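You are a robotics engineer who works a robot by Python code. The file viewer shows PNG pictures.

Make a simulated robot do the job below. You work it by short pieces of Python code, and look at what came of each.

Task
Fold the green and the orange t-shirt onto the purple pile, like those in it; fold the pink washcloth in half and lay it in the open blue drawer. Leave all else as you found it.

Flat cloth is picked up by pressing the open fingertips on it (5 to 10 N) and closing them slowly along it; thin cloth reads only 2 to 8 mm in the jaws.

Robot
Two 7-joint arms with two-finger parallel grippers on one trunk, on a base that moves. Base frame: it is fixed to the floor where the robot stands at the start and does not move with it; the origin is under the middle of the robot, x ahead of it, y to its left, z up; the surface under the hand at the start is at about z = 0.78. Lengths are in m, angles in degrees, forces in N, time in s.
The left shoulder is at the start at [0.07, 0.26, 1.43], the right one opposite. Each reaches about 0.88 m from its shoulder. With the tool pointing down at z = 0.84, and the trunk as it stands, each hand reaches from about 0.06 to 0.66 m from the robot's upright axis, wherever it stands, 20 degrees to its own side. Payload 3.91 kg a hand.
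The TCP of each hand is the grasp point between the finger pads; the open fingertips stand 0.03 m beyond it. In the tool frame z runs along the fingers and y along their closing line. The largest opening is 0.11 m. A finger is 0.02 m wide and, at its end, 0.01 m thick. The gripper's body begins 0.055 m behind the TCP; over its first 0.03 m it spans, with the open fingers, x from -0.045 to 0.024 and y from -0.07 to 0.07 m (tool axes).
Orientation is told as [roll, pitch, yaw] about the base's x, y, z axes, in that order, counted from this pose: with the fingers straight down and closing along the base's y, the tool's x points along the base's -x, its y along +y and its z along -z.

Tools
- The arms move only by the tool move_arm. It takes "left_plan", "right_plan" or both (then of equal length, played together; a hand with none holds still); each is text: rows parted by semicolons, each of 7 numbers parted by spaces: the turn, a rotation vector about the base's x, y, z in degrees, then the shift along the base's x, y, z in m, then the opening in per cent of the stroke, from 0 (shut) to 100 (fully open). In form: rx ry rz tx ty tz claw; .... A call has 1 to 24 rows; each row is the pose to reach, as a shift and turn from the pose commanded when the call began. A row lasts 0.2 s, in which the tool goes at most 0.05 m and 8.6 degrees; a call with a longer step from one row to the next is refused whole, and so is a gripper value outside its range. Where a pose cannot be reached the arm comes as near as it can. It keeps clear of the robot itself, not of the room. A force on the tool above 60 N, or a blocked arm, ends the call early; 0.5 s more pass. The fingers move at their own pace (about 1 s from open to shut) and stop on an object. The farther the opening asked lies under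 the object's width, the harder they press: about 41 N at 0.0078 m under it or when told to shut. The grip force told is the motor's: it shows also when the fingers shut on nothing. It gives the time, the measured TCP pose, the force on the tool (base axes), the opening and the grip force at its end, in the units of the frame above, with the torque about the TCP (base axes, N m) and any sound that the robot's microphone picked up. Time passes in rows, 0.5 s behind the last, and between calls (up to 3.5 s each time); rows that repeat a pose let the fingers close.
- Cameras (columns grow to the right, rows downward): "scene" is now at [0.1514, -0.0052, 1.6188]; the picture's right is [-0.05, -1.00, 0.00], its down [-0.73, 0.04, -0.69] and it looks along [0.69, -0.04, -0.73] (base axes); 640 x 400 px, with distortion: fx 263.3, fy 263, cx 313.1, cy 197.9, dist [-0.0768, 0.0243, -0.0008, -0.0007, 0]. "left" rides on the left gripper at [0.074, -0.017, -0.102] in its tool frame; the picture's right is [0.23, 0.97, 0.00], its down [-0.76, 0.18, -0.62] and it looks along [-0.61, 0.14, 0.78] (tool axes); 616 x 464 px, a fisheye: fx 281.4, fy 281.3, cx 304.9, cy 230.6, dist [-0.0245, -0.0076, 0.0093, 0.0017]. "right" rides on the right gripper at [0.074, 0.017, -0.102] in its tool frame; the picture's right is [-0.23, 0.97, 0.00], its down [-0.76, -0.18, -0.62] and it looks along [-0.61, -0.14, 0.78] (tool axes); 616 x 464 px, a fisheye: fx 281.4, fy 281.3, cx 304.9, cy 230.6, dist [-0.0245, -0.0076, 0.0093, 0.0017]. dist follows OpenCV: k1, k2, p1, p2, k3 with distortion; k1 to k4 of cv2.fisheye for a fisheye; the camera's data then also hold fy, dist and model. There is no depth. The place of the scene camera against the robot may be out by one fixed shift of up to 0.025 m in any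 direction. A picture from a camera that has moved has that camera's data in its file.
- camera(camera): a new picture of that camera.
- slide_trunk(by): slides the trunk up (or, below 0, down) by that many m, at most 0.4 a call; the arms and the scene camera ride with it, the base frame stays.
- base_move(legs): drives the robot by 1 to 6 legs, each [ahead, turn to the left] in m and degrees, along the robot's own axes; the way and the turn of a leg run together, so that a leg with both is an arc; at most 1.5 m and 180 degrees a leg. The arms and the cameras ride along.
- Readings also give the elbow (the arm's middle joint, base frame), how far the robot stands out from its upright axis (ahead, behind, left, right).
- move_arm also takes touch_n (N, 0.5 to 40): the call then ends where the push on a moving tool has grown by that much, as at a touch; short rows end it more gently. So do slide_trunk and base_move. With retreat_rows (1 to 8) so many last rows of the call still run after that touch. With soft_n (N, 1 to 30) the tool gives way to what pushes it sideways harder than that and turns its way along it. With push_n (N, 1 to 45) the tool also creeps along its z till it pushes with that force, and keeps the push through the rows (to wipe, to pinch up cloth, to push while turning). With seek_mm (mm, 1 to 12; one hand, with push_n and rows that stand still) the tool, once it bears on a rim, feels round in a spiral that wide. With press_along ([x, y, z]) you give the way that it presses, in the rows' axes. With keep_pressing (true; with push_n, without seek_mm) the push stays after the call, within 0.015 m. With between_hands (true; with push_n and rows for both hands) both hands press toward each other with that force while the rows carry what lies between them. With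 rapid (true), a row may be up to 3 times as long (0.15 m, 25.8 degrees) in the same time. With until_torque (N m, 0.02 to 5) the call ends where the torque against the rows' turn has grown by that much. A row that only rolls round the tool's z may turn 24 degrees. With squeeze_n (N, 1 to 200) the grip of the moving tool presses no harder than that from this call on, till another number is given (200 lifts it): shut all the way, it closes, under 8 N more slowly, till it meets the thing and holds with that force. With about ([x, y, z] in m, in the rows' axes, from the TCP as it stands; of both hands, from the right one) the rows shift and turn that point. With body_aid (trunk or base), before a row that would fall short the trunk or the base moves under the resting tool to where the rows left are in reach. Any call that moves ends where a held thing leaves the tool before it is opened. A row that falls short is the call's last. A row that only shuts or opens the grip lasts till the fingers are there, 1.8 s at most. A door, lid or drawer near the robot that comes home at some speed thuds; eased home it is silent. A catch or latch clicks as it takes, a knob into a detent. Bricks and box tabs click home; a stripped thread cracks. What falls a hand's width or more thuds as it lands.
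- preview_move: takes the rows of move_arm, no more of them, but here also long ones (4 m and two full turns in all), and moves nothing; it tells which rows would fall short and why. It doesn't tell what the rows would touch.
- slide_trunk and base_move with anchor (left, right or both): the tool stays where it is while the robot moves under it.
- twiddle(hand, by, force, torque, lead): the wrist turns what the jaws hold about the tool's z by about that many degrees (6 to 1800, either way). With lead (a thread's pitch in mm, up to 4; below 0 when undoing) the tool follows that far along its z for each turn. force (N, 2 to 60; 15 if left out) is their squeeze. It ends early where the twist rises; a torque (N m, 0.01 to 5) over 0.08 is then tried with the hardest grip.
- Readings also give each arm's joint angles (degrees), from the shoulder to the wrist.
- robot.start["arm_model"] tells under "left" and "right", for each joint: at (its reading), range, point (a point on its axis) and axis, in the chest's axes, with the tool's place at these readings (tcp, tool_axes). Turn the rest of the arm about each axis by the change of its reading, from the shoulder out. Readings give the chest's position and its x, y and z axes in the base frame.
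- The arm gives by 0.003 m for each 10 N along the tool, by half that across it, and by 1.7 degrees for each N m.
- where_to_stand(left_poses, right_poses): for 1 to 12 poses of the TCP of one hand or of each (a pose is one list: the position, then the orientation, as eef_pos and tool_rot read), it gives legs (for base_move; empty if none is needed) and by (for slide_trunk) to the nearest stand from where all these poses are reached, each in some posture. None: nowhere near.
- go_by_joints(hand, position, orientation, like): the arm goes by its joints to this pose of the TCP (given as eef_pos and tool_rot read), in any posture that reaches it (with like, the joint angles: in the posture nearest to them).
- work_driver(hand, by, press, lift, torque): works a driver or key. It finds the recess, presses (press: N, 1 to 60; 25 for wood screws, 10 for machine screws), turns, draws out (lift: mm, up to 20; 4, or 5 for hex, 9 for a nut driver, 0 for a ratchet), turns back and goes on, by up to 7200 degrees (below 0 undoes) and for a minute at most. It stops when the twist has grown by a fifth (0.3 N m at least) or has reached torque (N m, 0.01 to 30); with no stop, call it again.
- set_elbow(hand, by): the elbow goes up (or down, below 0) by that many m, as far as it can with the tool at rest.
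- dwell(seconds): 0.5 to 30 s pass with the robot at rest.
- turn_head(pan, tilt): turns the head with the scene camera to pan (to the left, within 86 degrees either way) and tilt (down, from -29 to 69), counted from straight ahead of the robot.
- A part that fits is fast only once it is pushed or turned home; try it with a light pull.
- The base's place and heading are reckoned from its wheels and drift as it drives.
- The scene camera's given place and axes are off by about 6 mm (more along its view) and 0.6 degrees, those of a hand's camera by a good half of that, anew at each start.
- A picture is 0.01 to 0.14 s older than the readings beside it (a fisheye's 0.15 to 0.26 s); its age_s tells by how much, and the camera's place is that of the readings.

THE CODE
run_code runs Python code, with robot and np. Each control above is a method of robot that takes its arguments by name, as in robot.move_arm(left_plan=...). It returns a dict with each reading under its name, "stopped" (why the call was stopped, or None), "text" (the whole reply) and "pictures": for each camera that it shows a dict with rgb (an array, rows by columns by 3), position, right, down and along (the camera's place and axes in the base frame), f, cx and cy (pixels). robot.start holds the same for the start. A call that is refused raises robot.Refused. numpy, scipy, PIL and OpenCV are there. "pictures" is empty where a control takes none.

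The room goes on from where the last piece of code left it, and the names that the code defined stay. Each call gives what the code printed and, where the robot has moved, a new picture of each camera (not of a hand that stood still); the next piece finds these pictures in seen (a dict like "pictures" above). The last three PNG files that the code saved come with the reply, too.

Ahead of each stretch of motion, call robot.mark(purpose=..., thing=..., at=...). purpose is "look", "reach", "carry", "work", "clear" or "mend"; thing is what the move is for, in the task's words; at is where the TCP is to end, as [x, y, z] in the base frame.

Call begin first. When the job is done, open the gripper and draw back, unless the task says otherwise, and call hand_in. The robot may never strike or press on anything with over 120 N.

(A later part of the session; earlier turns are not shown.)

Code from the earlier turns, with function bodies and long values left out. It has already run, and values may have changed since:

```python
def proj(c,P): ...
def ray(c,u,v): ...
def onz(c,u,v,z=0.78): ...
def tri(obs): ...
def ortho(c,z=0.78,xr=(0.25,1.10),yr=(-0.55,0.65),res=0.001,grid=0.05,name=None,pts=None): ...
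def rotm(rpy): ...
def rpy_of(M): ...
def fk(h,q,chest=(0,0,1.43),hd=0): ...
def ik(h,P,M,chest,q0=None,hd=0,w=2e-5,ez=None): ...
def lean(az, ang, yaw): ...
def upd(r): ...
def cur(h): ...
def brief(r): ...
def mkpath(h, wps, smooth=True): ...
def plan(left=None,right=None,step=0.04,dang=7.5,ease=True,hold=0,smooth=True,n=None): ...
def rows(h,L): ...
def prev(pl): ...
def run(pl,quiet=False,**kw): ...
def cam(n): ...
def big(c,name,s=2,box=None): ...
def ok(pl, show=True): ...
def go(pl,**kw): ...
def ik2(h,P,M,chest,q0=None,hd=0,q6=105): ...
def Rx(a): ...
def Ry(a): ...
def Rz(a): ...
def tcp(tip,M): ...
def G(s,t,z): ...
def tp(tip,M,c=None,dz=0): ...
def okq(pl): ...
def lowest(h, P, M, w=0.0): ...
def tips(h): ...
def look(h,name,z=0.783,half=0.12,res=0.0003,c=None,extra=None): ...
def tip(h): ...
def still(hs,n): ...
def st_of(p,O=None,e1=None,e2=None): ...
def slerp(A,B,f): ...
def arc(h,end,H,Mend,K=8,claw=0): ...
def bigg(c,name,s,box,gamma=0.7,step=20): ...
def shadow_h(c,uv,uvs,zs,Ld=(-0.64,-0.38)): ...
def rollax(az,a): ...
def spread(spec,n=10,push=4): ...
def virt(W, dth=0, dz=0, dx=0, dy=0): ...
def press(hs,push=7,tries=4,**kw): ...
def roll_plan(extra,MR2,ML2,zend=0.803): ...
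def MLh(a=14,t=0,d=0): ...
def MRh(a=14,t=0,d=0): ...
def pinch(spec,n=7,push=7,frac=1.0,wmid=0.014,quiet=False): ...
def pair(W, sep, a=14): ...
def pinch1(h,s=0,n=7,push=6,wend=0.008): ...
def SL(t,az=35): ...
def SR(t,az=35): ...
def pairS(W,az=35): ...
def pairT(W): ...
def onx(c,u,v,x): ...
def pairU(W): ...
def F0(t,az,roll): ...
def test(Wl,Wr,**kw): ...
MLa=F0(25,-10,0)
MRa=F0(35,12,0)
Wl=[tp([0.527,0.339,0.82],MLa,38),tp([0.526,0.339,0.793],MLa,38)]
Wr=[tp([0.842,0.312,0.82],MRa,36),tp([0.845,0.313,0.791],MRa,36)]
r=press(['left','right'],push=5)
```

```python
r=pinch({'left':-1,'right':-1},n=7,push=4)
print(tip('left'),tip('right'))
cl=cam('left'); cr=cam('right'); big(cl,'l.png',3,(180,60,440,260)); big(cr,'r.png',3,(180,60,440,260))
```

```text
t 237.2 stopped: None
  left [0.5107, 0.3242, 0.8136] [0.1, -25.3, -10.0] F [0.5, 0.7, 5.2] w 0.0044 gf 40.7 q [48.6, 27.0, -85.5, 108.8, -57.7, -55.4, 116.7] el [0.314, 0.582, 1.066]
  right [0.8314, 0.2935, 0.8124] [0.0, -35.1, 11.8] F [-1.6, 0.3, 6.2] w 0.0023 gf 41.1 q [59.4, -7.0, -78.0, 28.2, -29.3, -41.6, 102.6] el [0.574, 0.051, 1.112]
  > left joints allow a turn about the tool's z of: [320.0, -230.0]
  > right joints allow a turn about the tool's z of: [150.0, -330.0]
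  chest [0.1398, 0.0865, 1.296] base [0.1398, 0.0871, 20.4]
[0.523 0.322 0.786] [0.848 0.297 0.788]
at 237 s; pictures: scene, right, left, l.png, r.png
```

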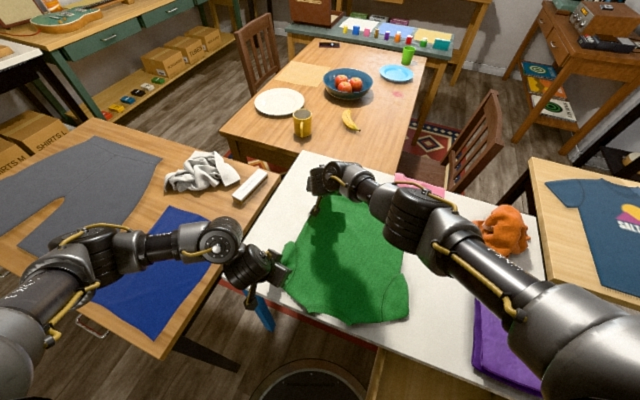

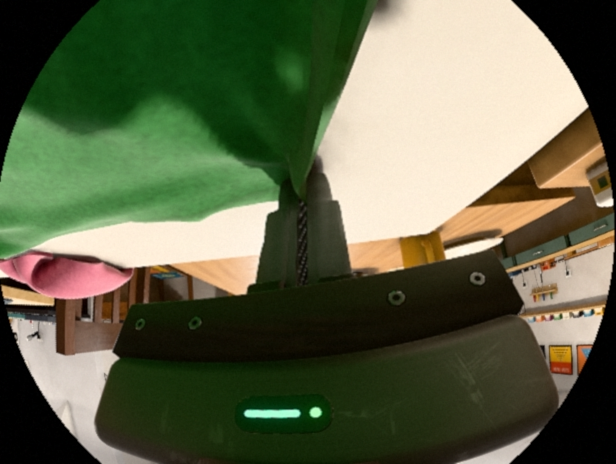

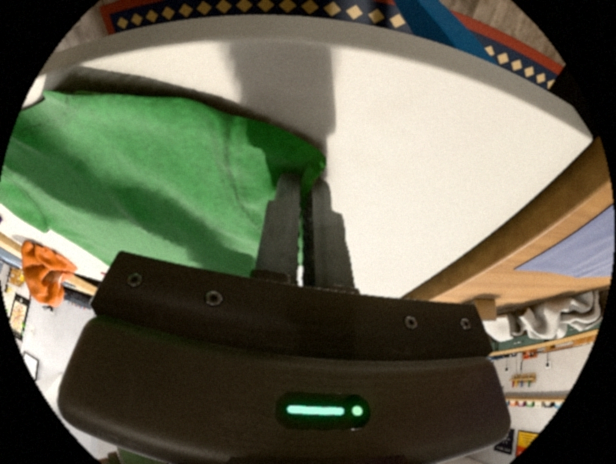

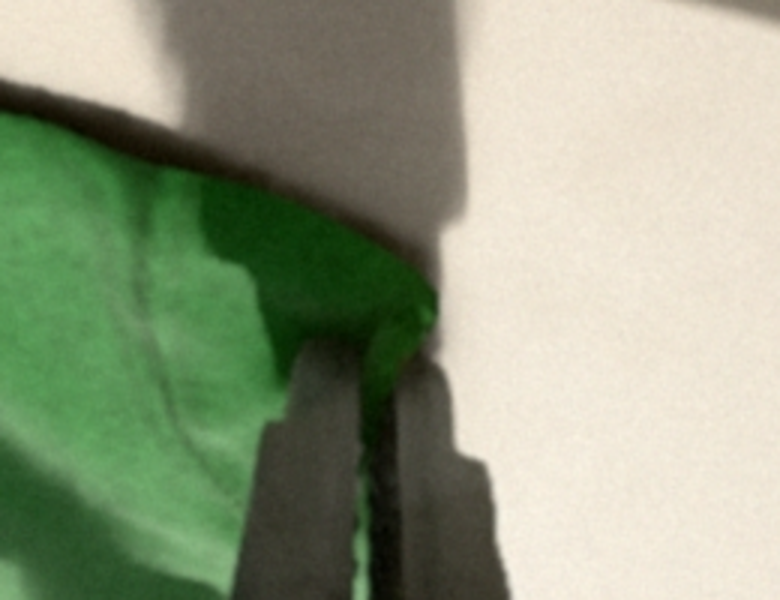

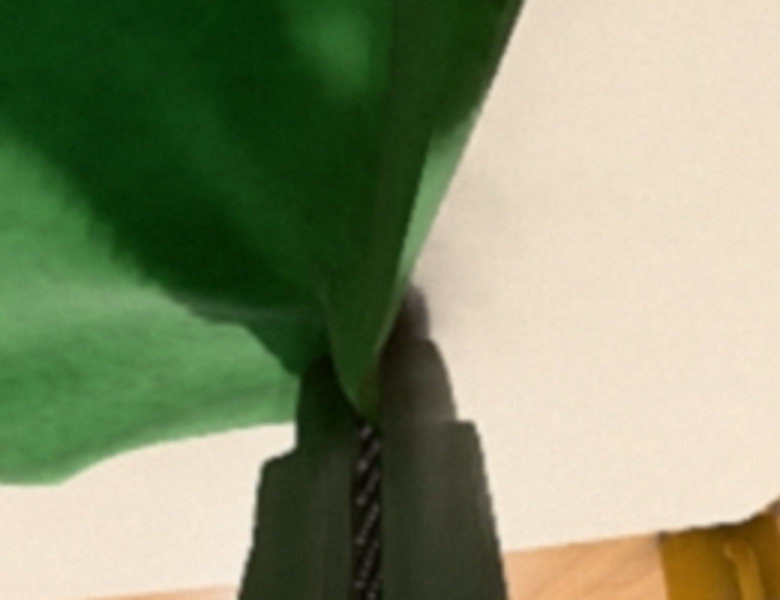

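```python
robot.mark(purpose='work',thing='green t-shirt, fold left side',at=[0.505,0.17,0.825])
for Me in (F0(40,-13,10),F0(38,-16,6),F0(35,-18,0)):
    pl=plan(left=arc('left',[0.521,0.168,0.803],0.062,Me),right=arc('right',[0.85,0.205,0.797],0.04,F0(33,10,25)),step=0.022)
    if ok(pl): break
r=run(pl)
cs=cam('scene'); ortho(cs,z=0.788,xr=(0.35,0.95),yr=(-0.15,0.45),res=0.0007,name='s.png')
cl=look('left','l.png',z=0.788,half=0.13,res=0.0003,c=[0.54,0.2]); cr=look('right','r.png',z=0.788,half=0.13,res=0.0003,c=[0.80,0.22])
```

```text
preview(11 rows): every row is in reach
t 242.4 stopped: None
  left [0.5024, 0.1672, 0.8248] [12.2, -36.8, -20.6] F [0.5, -0.4, 0.4] w 0.0042 gf 40.6 q [42.5, 7.8, -96.1, 106.5, -37.1, -84.0, 101.3] el [0.346, 0.463, 1.015]
  right [0.8345, 0.1909, 0.8165] [29.9, -33.9, -6.5] F [-1.5, -0.5, 0.7] w 0.0023 gf 41.5 q [49.1, 22.6, -73.2, 67.8, -19.4, -33.3, 111.1] el [0.599, -0.146, 1.067]
  > left joints allow a turn about the tool's z of: [360.0, -220.0]
  > right joints allow a turn about the tool's z of: [150.0, -340.0]
  chest [0.1408, 0.0865, 1.2963] base [0.1398, 0.0871, 20.4]
at 243 s; pictures: scene, right, left, s.png, l.png, r.png
```

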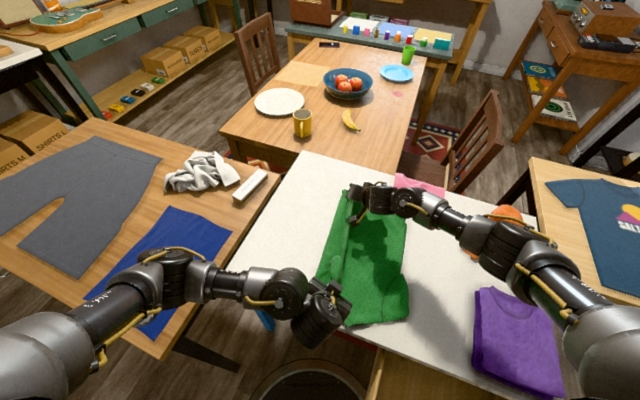

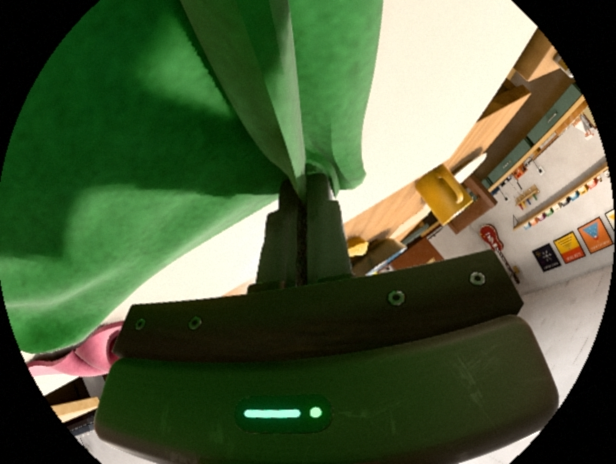

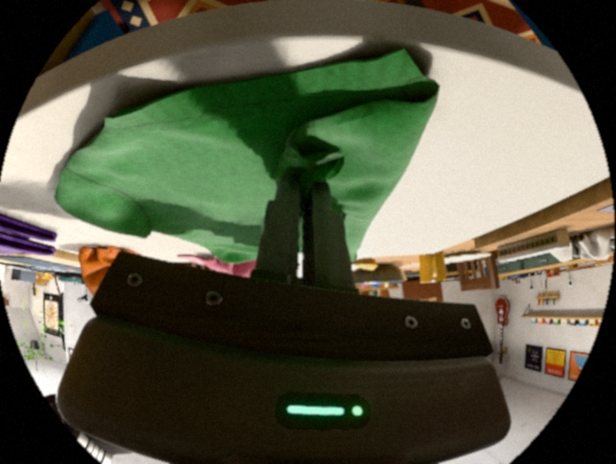

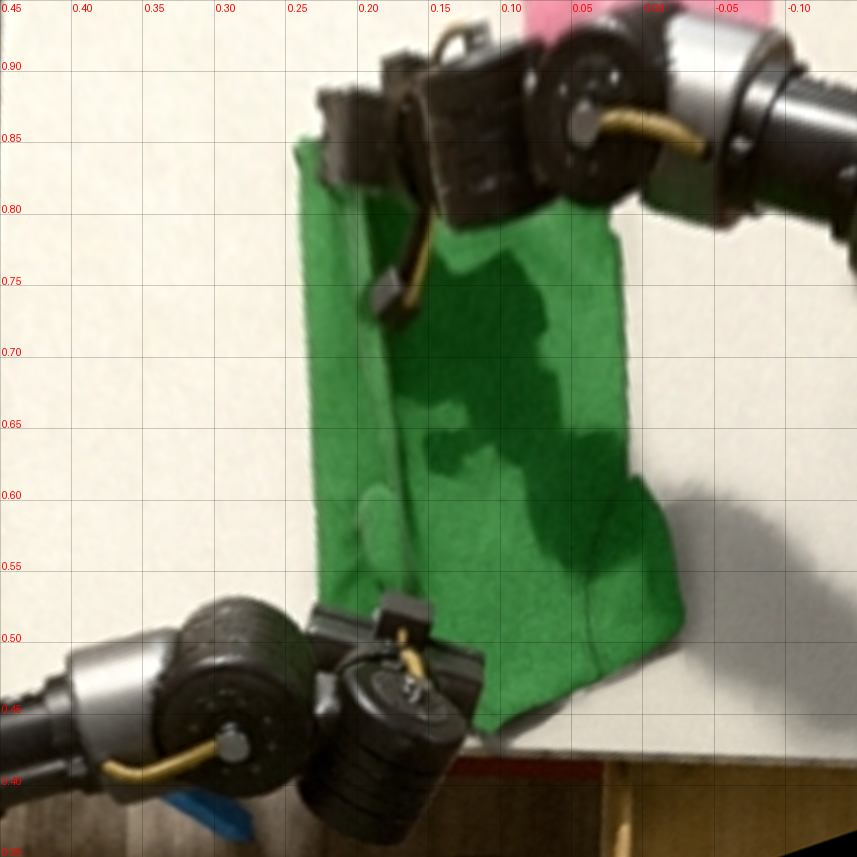

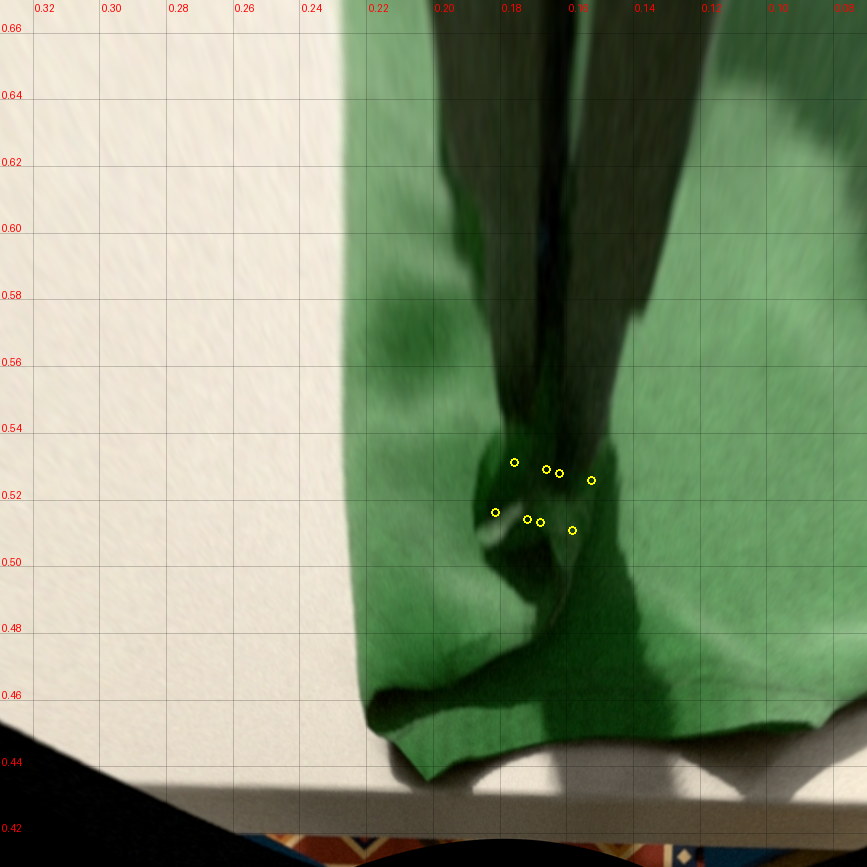

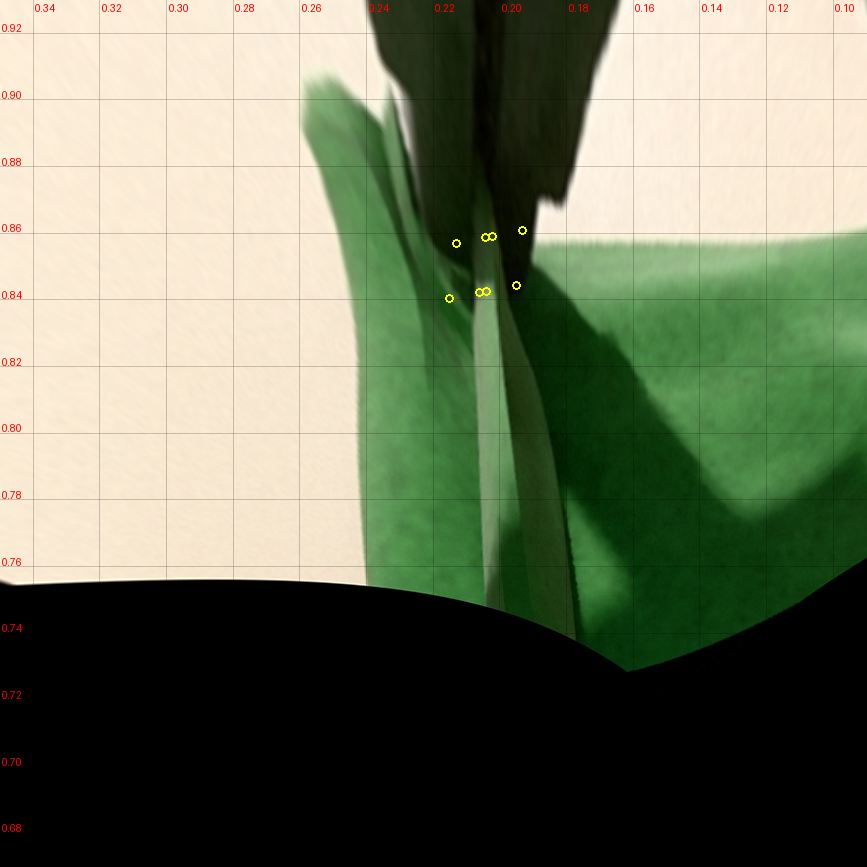

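```python
tl=tip('left'); tr=tip('right'); ML=cur('left')[1]; MR=cur('right')[1]
a=[tp(tl+[0,0.007,0.003],ML,0),tp(tl+[0,0.014,0.001],ML,0),tp(tl+[0,0.014,0.001],ML,10),tp(tl+[0,0.012,0.003],ML,20),tp(tl+[0,0.012,0.006],ML,22)]
b=[tp(tr+[0,0.002,0.001],MR,0),tp(tr+[0,0.004,0.0],MR,0),tp(tr+[0,0.002,0.0],MR,10),tp(tr+[0,-0.003,0.006],MR,20),tp(tr+[0,-0.006,0.012],MR,22)]
r=go({'left':a,'right':b},quiet=True)
robot.mark(purpose='clear',thing='green t-shirt',at=[0.49,0.22,0.92])
Wl=[tp(tl+[-0.015,0.014,0.035],ML,24),tp([0.52,0.26,0.90],F0(35,-20,0),30)]
Wr=[tp(tr+[-0.015,-0.02,0.04],MR,24),tp([0.78,0.10,0.90],F0(30,12,8),30)]
r=go(plan(left=Wl,right=Wr,step=0.035))
cs=cam('scene'); ortho(cs,z=0.79,xr=(0.35,0.95),yr=(-0.15,0.45),res=0.0007,name='s.png')
cl=cam('left'); cr=cam('right'); big(cl,'l.png',2,(0,0,616,300)); big(cr,'r.png',2,(0,0,616,300))
```

```text
t 246.9 stopped: None
  left [0.504, 0.2653, 0.9248] [-0.1, -35.1, -20.2] F [-0.2, 0.3, 0.1] w 0.0333 gf 0.0 q [-3.3, -5.0, -30.5, 128.2, 15.6, -93.6, -27.5] el [0.137, 0.3109, 0.92]
  right [0.7664, 0.0925, 0.926] [9.2, -31.2, 7.2] F [-0.3, 0.1, 0.1] w 0.033 gf 0.1 q [56.7, 33.7, -65.1, 100.5, -73.8, -51.3, 146.7] el [0.628, -0.209, 1.126]
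  > left joints allow a turn about the tool's z of: [70.0, -200.0]
  > right joints allow a turn about the tool's z of: [30.0, -350.0]
  chest [0.1415, 0.0868, 1.2963] base [0.1397, 0.0871, 20.4]
at 247 s; pictures: scene, right, left, s.png, l.png, r.png
```

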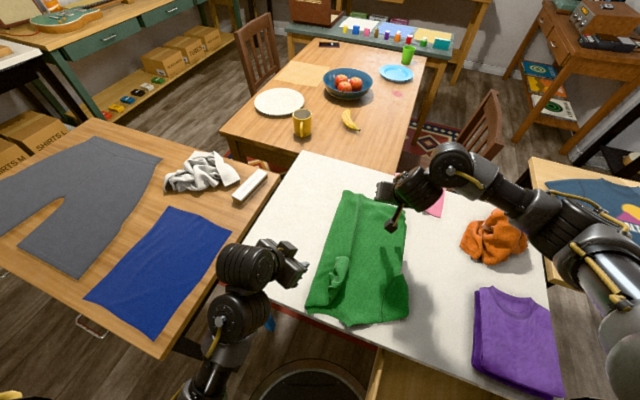

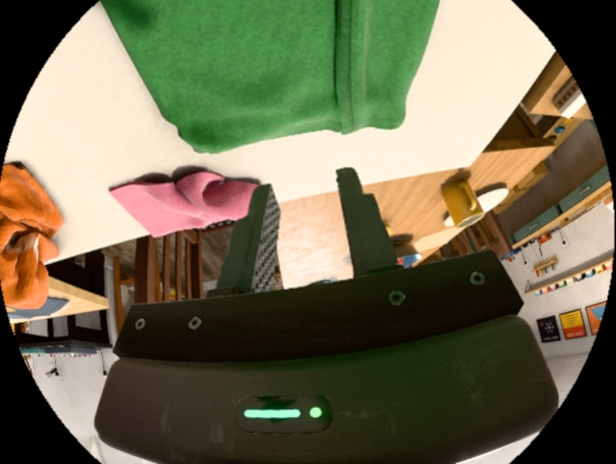

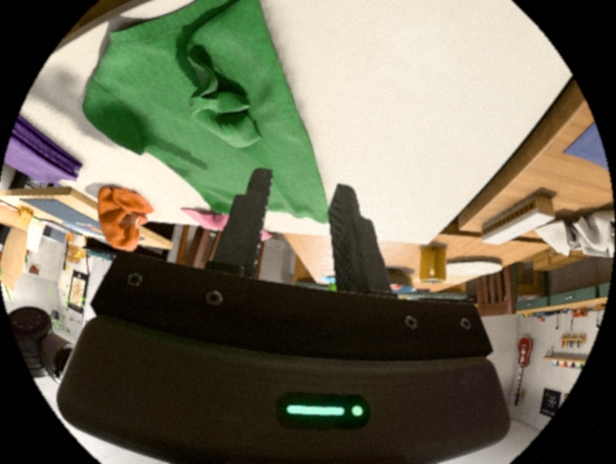

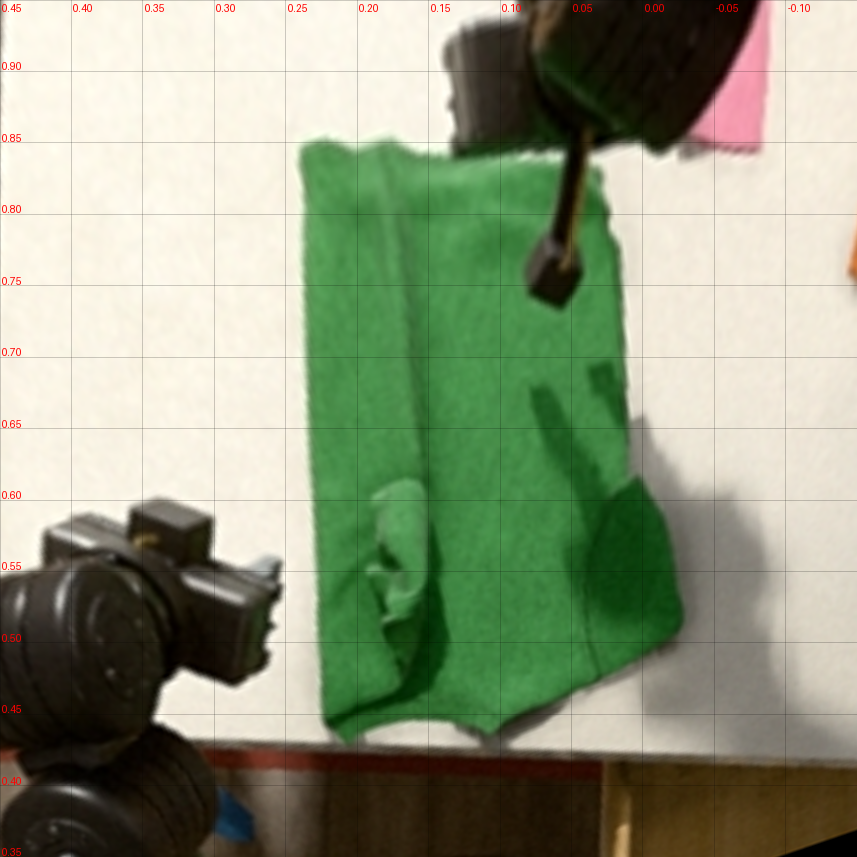

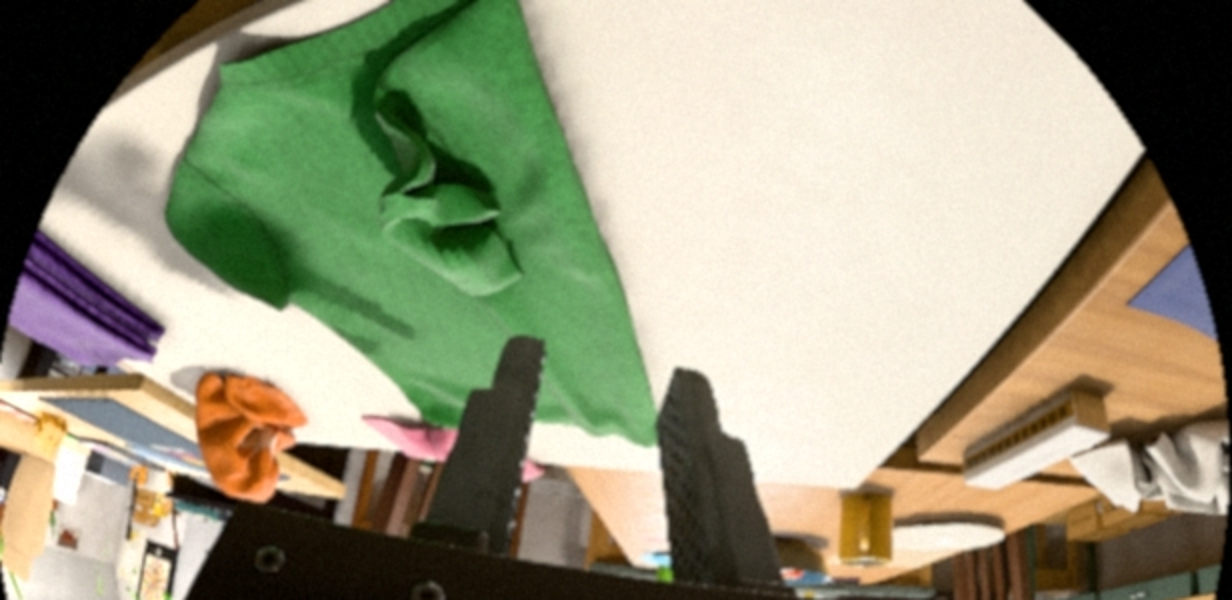

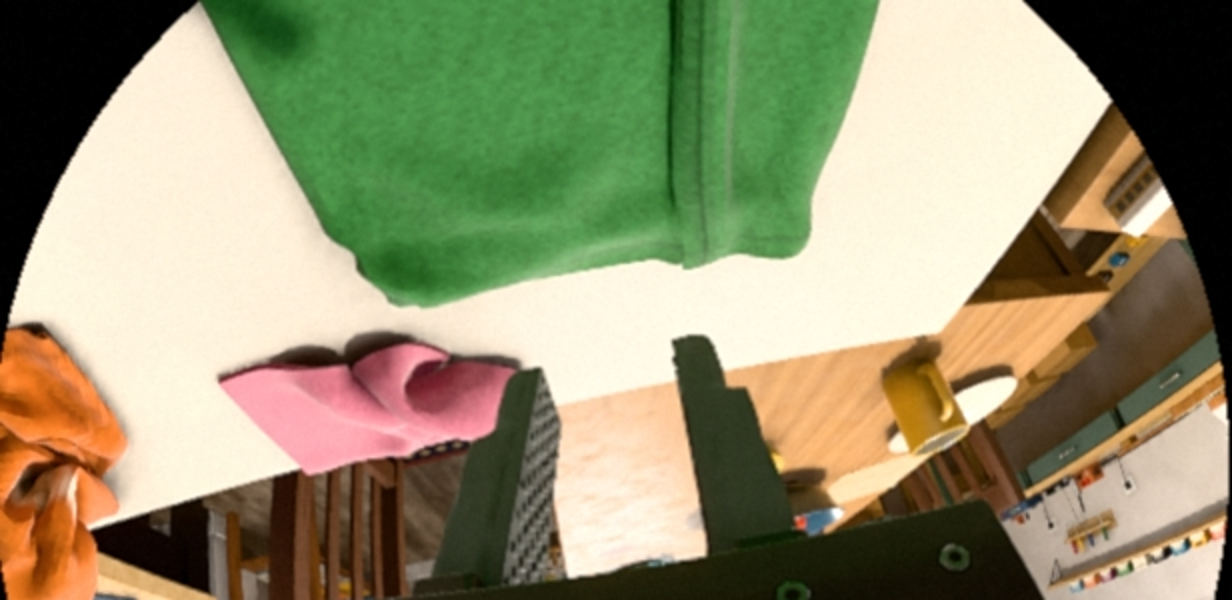

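```python
MS=rollax(0,-4)@lean(0,22,0)
for dth in (-25,-28):
    Wl=[tp([0.555,0.206,0.86],MS,0),tp([0.555,0.206,0.787],MS,0),tp([0.555,0.15,0.79],MS,100),tp([0.555,0.15,0.86],MS,100),tp([0.84,0.02,0.86],F0(33,-10,0),36),tp([0.84,0.018,0.783],F0(33,-10,0),36),tp([0.845,0.07,0.83],F0(33,-10,-12),0),tp([0.845,0.11,0.795],F0(33,-10,-25),0)]
    Wr=[tp([0.55,-0.08,0.89],F0(25,12,0),38)]*4+[tp([0.527,-0.025,0.86],F0(25,12,0),38),tp([0.527,-0.025,0.783],F0(25,12,0),38),tp([0.525,0.05,0.85],F0(32,12,-3),0),tp([0.525,0.12,0.80],F0(40,13,-10),0)]
    print(dth); test(Wl,Wr,dth=dth)
cr=cam('right'); ortho(cr,z=0.785,xr=(0.66,0.92),yr=(-0.05,0.27),res=0.0004,grid=0.02,name='r.png')
```

```text
-25
preview(33 rows): right hand would fall short: row 3, 4, 5, 6, 7, 8, 9, 10, 11, 12, 13, 14, 15, 16, 17, 18, 21, 22, 23, 24 (row 3: joint 5, 7 at its end (1 is at the shoulder); short by 0.009 m and 1.0 degrees; the last pose is in reach with the trunk moved by 0.05 m; with body_aid the robot looks for a place from which the rows are in reach)
-28
preview(34 rows): right hand would fall short: row 4, 5, 6, 7, 8, 9, 10, 11, 12, 13, 14, 15, 16, 17, 18, 19, 21, 22, 23, 24 (row 4: joint 5, 7 at its end (1 is at the shoulder); short by 0.019 m and 2.0 degrees; the last pose is in reach with the trunk moved by 0.05 m; with body_aid the robot looks for a place from which the rows are in reach)
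at 247 s; pictures: scene, r.png
```

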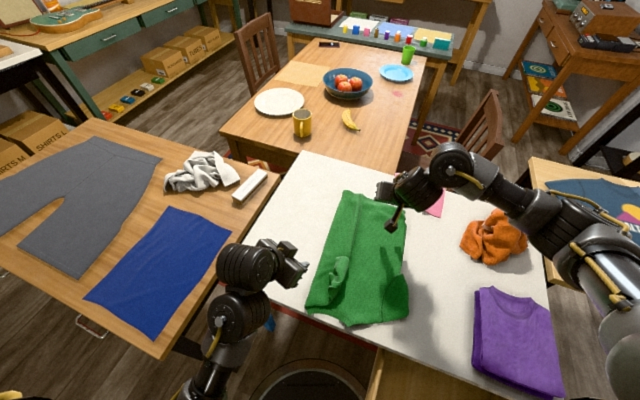

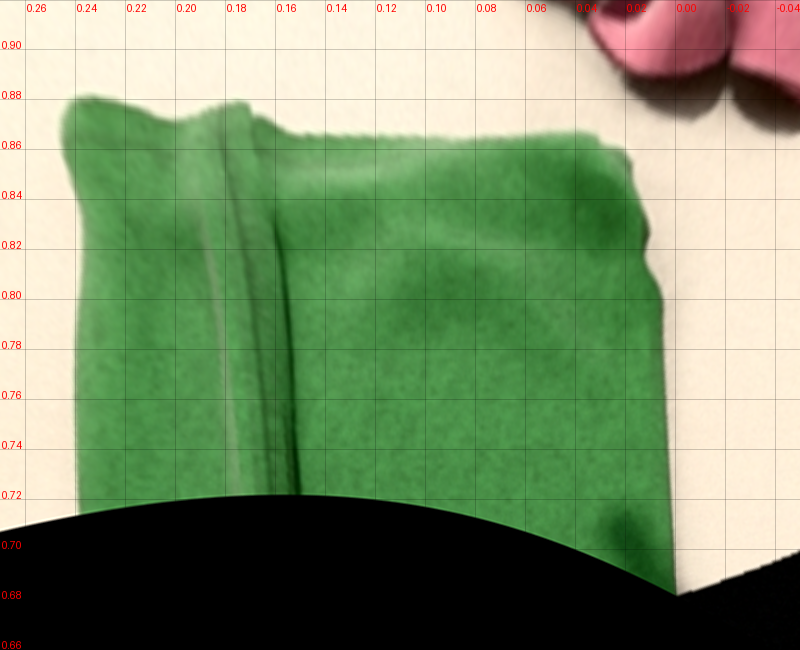

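```python
for dth,dz in ((-28,-0.03),(-30,-0.04),(-28,0.0)):
    Wl=[tp([0.555,0.206,0.86],MS,0),tp([0.555,0.206,0.787],MS,0),tp([0.555,0.15,0.79],MS,100),tp([0.555,0.15,0.86],MS,100),tp([0.84,0.02,0.86],F0(33,-10,0),36),tp([0.84,0.018,0.783],F0(33,-10,0),36),tp([0.845,0.07,0.83],F0(33,-10,-12),0),tp([0.845,0.11,0.795],F0(33,-10,-25),0)]
    Wr=[tp([0.56,-0.10,0.87],F0(30,25,0),38)]*4+[tp([0.527,-0.025,0.85],F0(28,22,0),38),tp([0.527,-0.025,0.783],F0(28,22,0),38),tp([0.525,0.05,0.85],F0(34,22,-3),0),tp([0.525,0.12,0.80],F0(40,22,-10),0)]
    print(dth,dz); test(Wl,Wr,dth=dth,dz=dz)
```

```text
-28 -0.03
preview(34 rows): every row is in reach
-30 -0.04
preview(34 rows): every row is in reach
-28 0.0
preview(34 rows): right hand would fall short: row 22, 23, 24 (row 22: joint 5, 7 at its end (1 is at the shoulder); short by 0.031 m and 2.0 degrees; another posture of the arm reaches the last pose; with body_aid the robot looks for a place from which the rows are in reach)
at 247 s; pictures: scene
```

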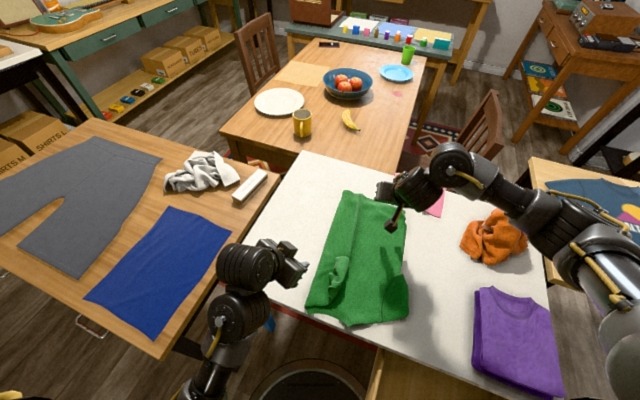

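```python
robot.mark(purpose='reach',thing='green t-shirt, sleeves',at=[0.545,0.206,0.86])
r=upd(robot.slide_trunk(by=0.035))
r=upd(robot.base_move(legs=[[0,-28]]))
r=go(plan(left=[tp([0.555,0.17,0.90],F0(28,-10,0),0),tp([0.555,0.21,0.84],MS,0)],right=[tp([0.64,-0.13,0.91],F0(30,10,0),36),tp([0.535,-0.04,0.86],F0(28,22,0),38)],step=0.04))
cs=cam('scene'); ortho(cs,z=0.79,xr=(0.35,0.95),yr=(-0.15,0.45),res=0.0007,name='s.png')
cl=look('left','l.png',z=0.795,half=0.11,res=0.00025,c=[0.55,0.17]); cr=look('right','r.png',z=0.788,half=0.13,res=0.0003,c=[0.55,0.07])
```

```text
t 252.8 stopped: None
  left [0.5438, 0.2122, 0.8673] [-4.5, -22.1, 1.5] F [-0.3, -0.6, -0.2] w 0.0 gf 31.8 q [-5.1, 18.1, -31.8, 124.2, 5.4, -91.1, 39.8] el [0.256, 0.436, 0.966]
  right [0.5217, -0.0446, 0.8866] [-0.1, -27.8, 21.8] F [-0.5, 0.0, -0.1] w 0.0411 gf 0.1 q [55.3, 22.1, -92.6, 118.7, -72.0, -60.3, 142.6] el [0.45, -0.336, 1.124]
  > left joints allow a turn about the tool's z of: [230.0, -140.0]
  > right joints allow a turn about the tool's z of: [30.0, -330.0]
  chest [0.1411, 0.0861, 1.3317] base [0.142, 0.0842, -8.2]
at 253 s; pictures: scene, right, left, s.png, l.png, r.png
```

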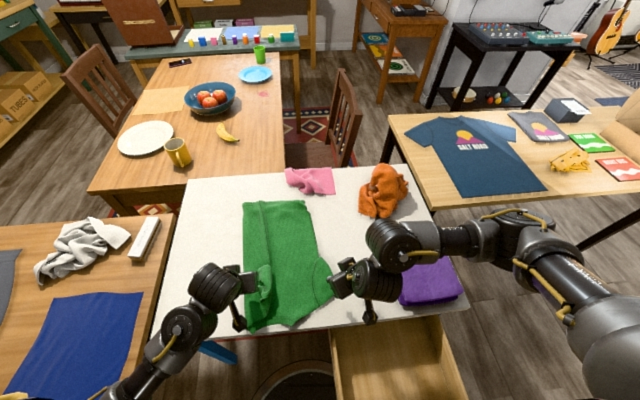

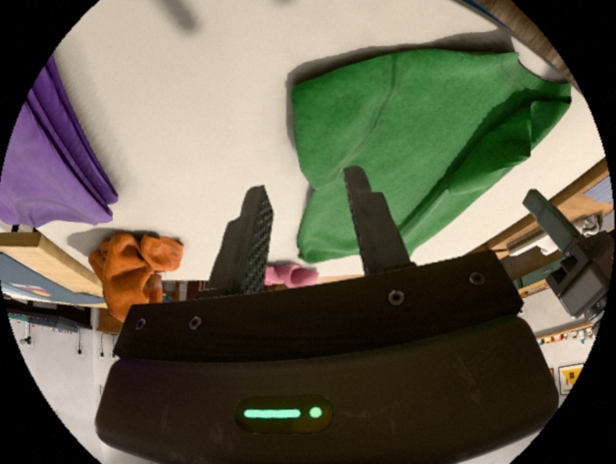

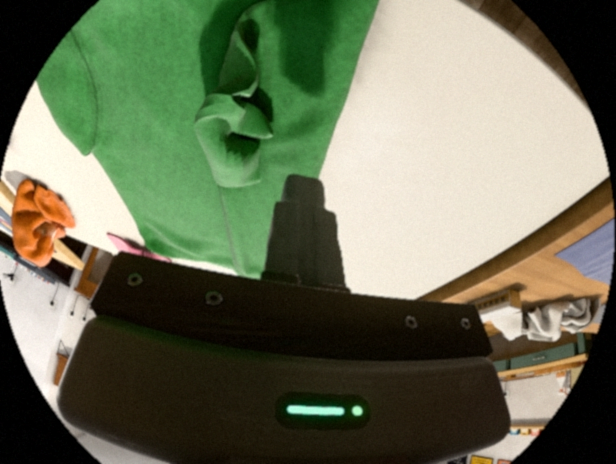

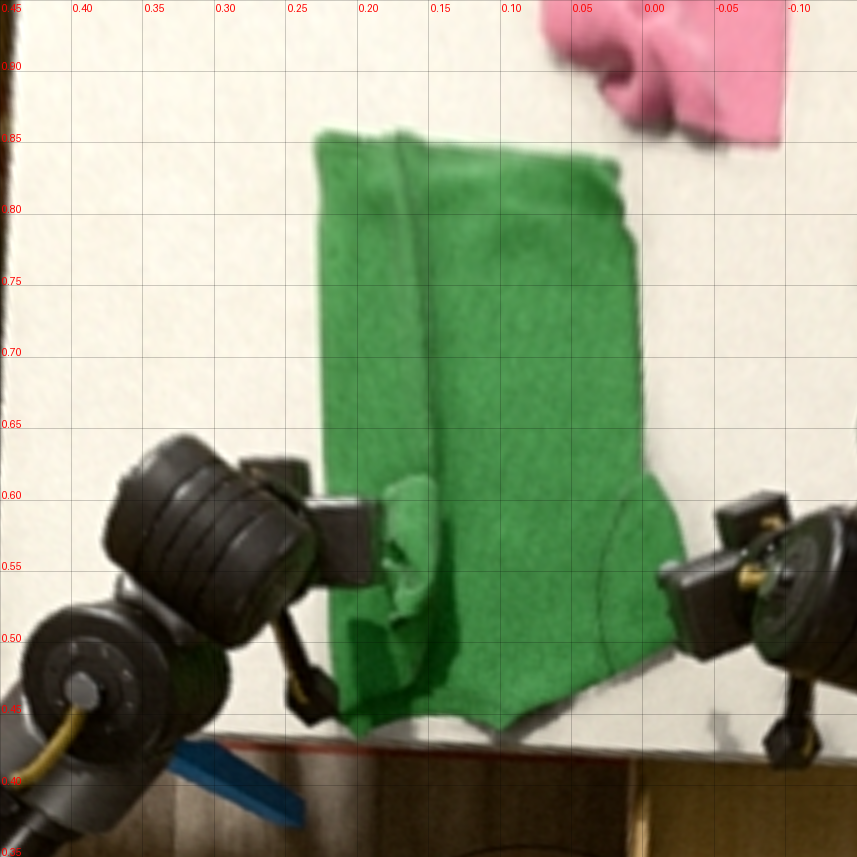

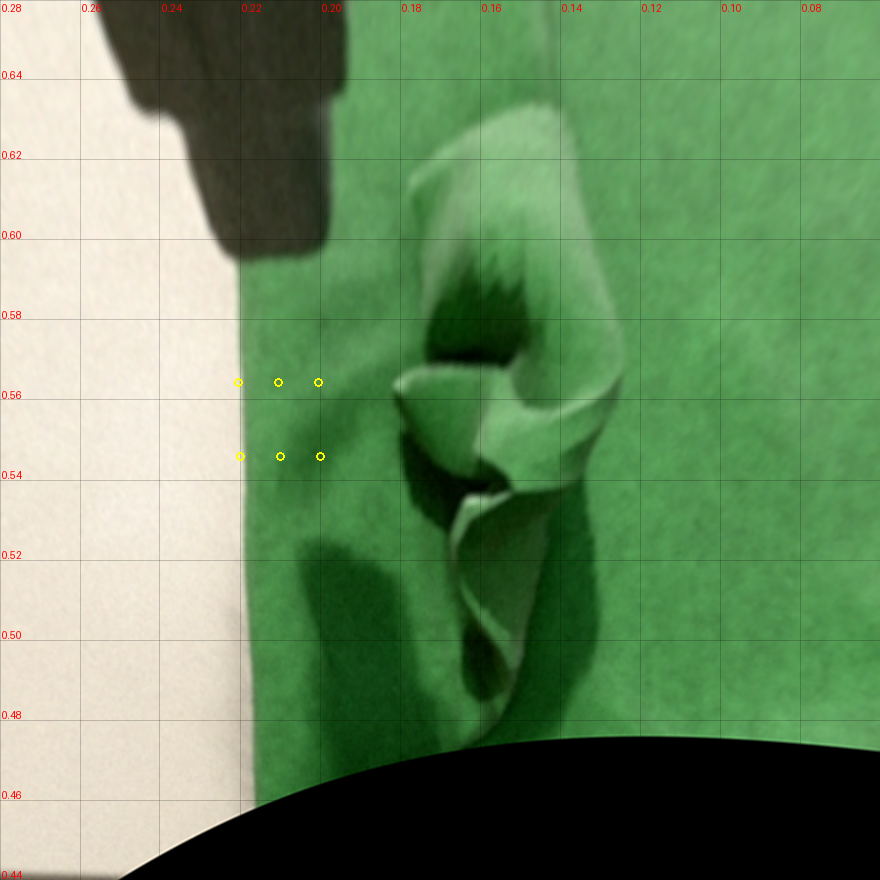

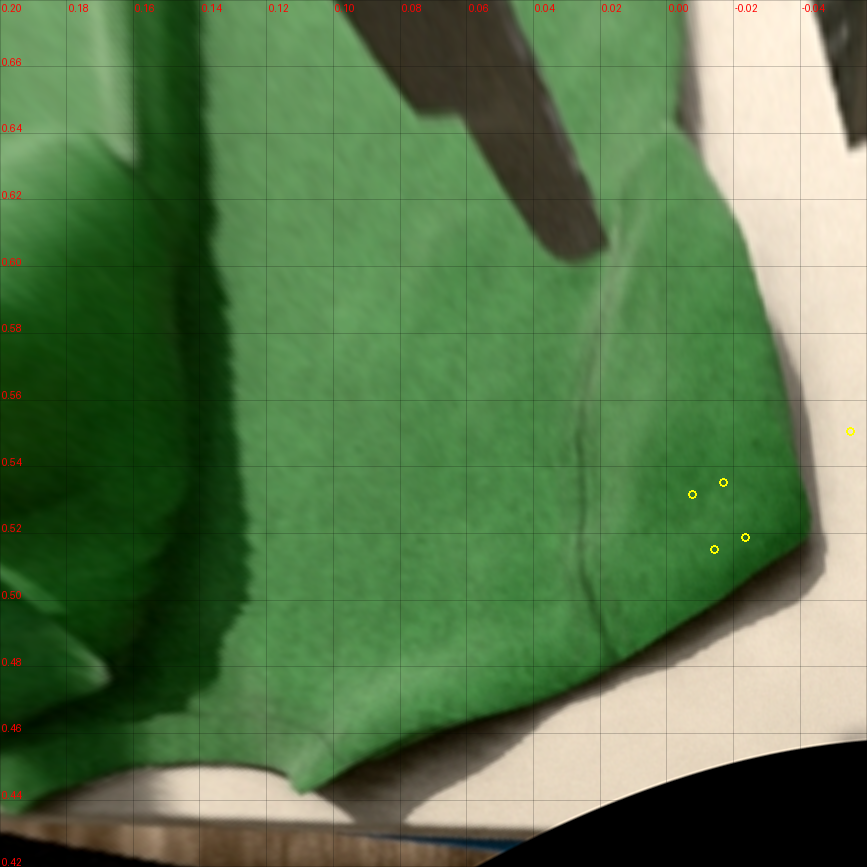

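```python
robot.mark(purpose='work',thing='green t-shirt, smooth left sleeve',at=[0.534,0.15,0.818])
r=go(plan(left=[tp([0.547,0.201,0.815],MS,0),tp([0.545,0.198,0.795],MS,0)],step=0.02),quiet=True)
r=press(['left'],push=3.5)
r=spread({'left':(-1,0.106)},n=10,push=3.5)
cs=cam('scene'); ortho(cs,z=0.79,xr=(0.35,0.95),yr=(-0.15,0.45),res=0.0007,name='s.png')
cl=look('left','l.png',z=0.792,half=0.11,res=0.00025,c=[0.55,0.13]); cr=cam('right'); big(cr,'r.png',3,(300,0,616,260))
```

```text
press 2 [(array([0.545, 0.198, 0.789]), [-0.4, 0.1, 3.1])]
t 258.8 stopped: None
  left [0.5341, 0.1482, 0.8191] [-3.5, -21.7, 1.5] F [-0.1, 0.6, 3.3] w 0.1066 gf 0.4 q [7.8, 21.4, -56.1, 112.6, 7.1, -87.2, 60.6] el [0.33, 0.438, 0.976]
  right [0.5219, -0.0445, 0.8867] [-0.1, -27.8, 21.8] F [-0.6, -0.2, -0.3] w 0.0411 gf 0.1 q [55.3, 22.1, -92.5, 118.7, -72.0, -60.2, 142.5] el [0.45, -0.336, 1.124]
  > left joints allow a turn about the tool's z of: [300.0, -170.0]
  chest [0.1409, 0.0865, 1.3317] base [0.142, 0.0843, -8.1]
at 259 s; pictures: scene, left, s.png, l.png, r.png
```

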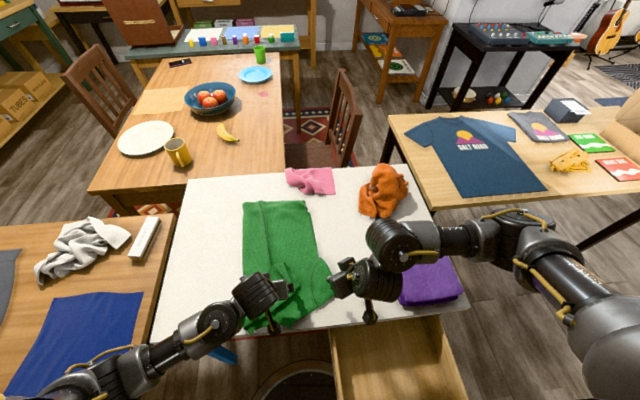

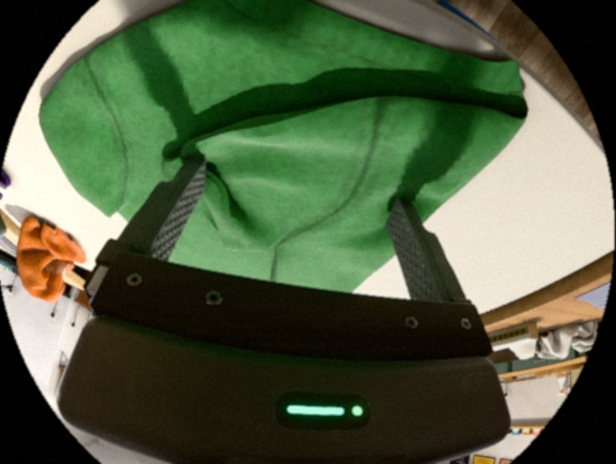

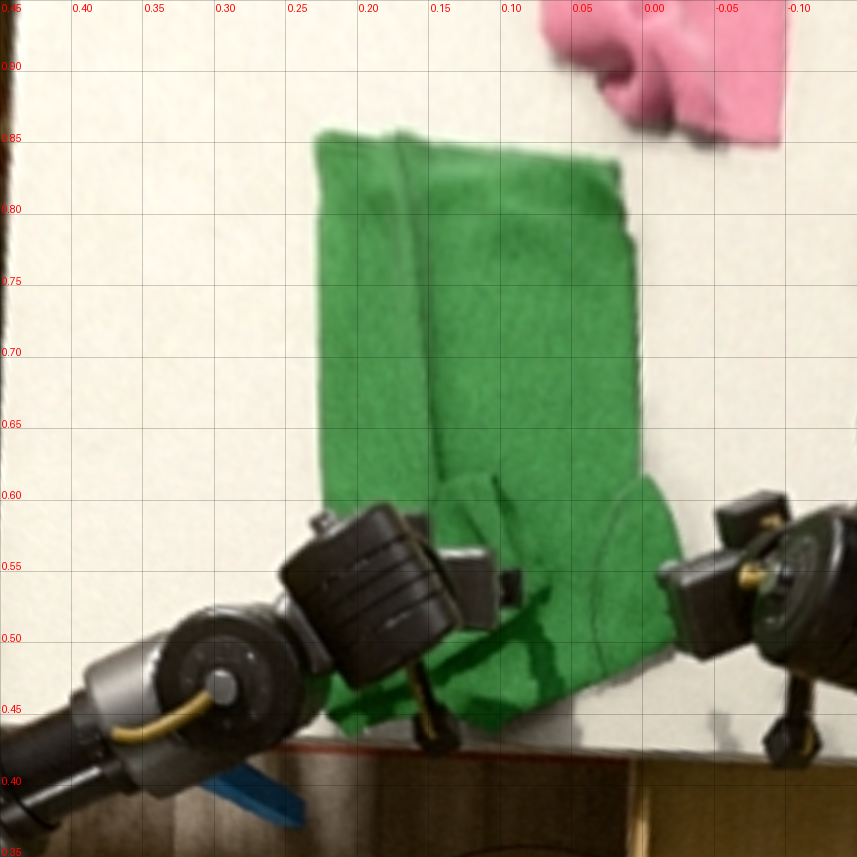

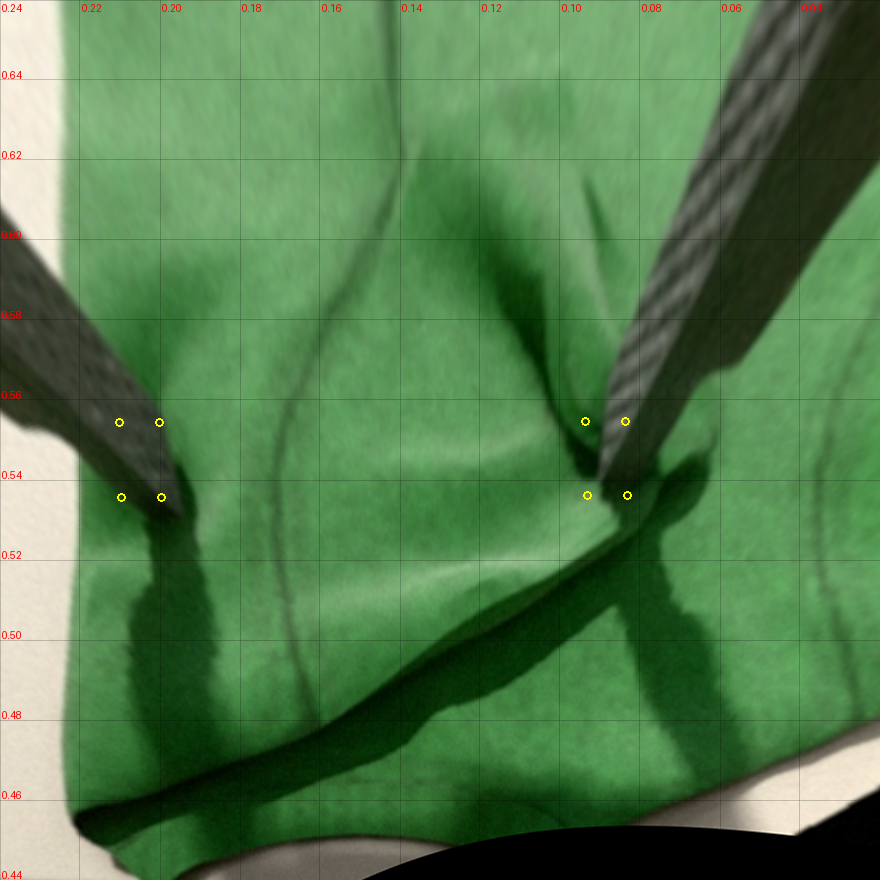

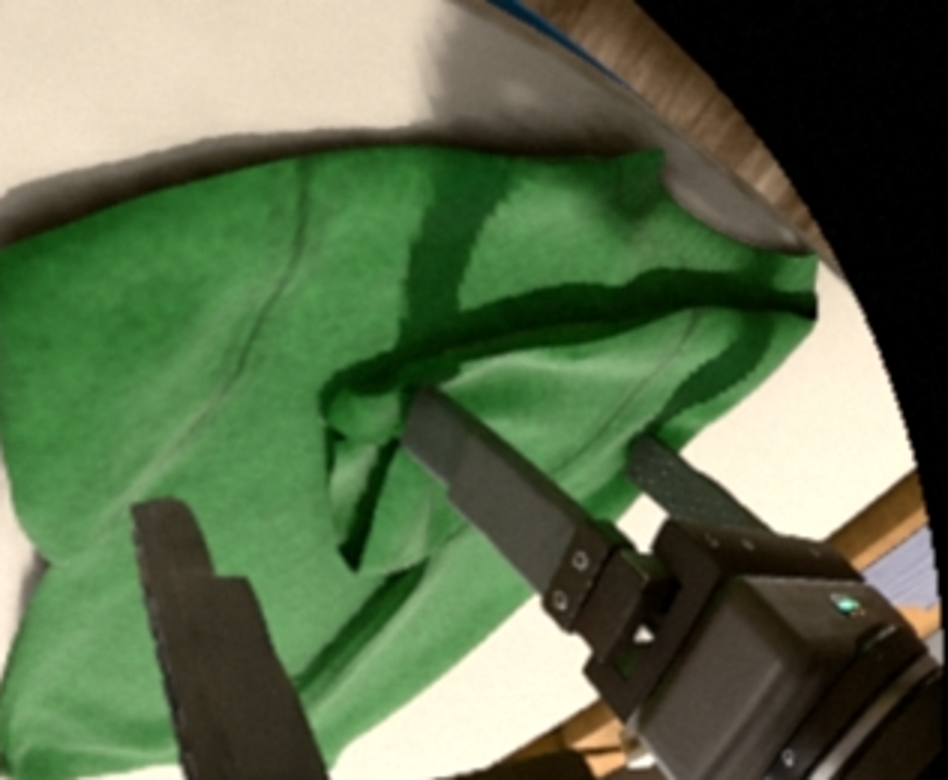

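```python
tl=tip('left'); ML=cur('left')[1]
robot.mark(purpose='reach',thing='green t-shirt, right hem corner and sleeve',at=[0.81,0.02,0.87])
MLa=F0(33,-8,0); MRa=F0(28,20,0)
Wl=[tp(tl+[-0.003,0,0.035],ML,96),tp([0.68,0.13,0.88],F0(28,-8,0),60),tp([0.822,0.018,0.85],MLa,38)]
r=go(plan(left=Wl,step=0.04))
cs=cam('scene'); ortho(cs,z=0.79,xr=(0.35,0.95),yr=(-0.15,0.45),res=0.0007,name='s.png')
cl=look('left','l.png',z=0.786,half=0.11,res=0.00025,c=[0.81,0.06]); cr=cam('right'); big(cr,'r.png',3,(300,0,616,260))
```

```text
t 262.1 stopped: None
  left [0.806, 0.0191, 0.8747] [-0.4, -33.2, -7.8] F [-0.2, 0.0, 0.0] w 0.0413 gf 0.0 q [35.4, -5.5, -39.7, 62.5, 7.0, -67.5, 33.9] el [0.474, 0.2441, 1.04]
  right [0.5221, -0.0447, 0.8866] [0.0, -27.8, 21.7] F [-0.4, -0.2, -0.3] w 0.0411 gf 0.1 q [55.3, 22.1, -92.5, 118.7, -72.0, -60.2, 142.5] el [0.45, -0.336, 1.124]
  > left joints allow a turn about the tool's z of: [340.0, -40.0]
  chest [0.1412, 0.0861, 1.3317] base [0.142, 0.0843, -8.2]
at 262 s; pictures: scene, left, s.png, l.png, r.png
```

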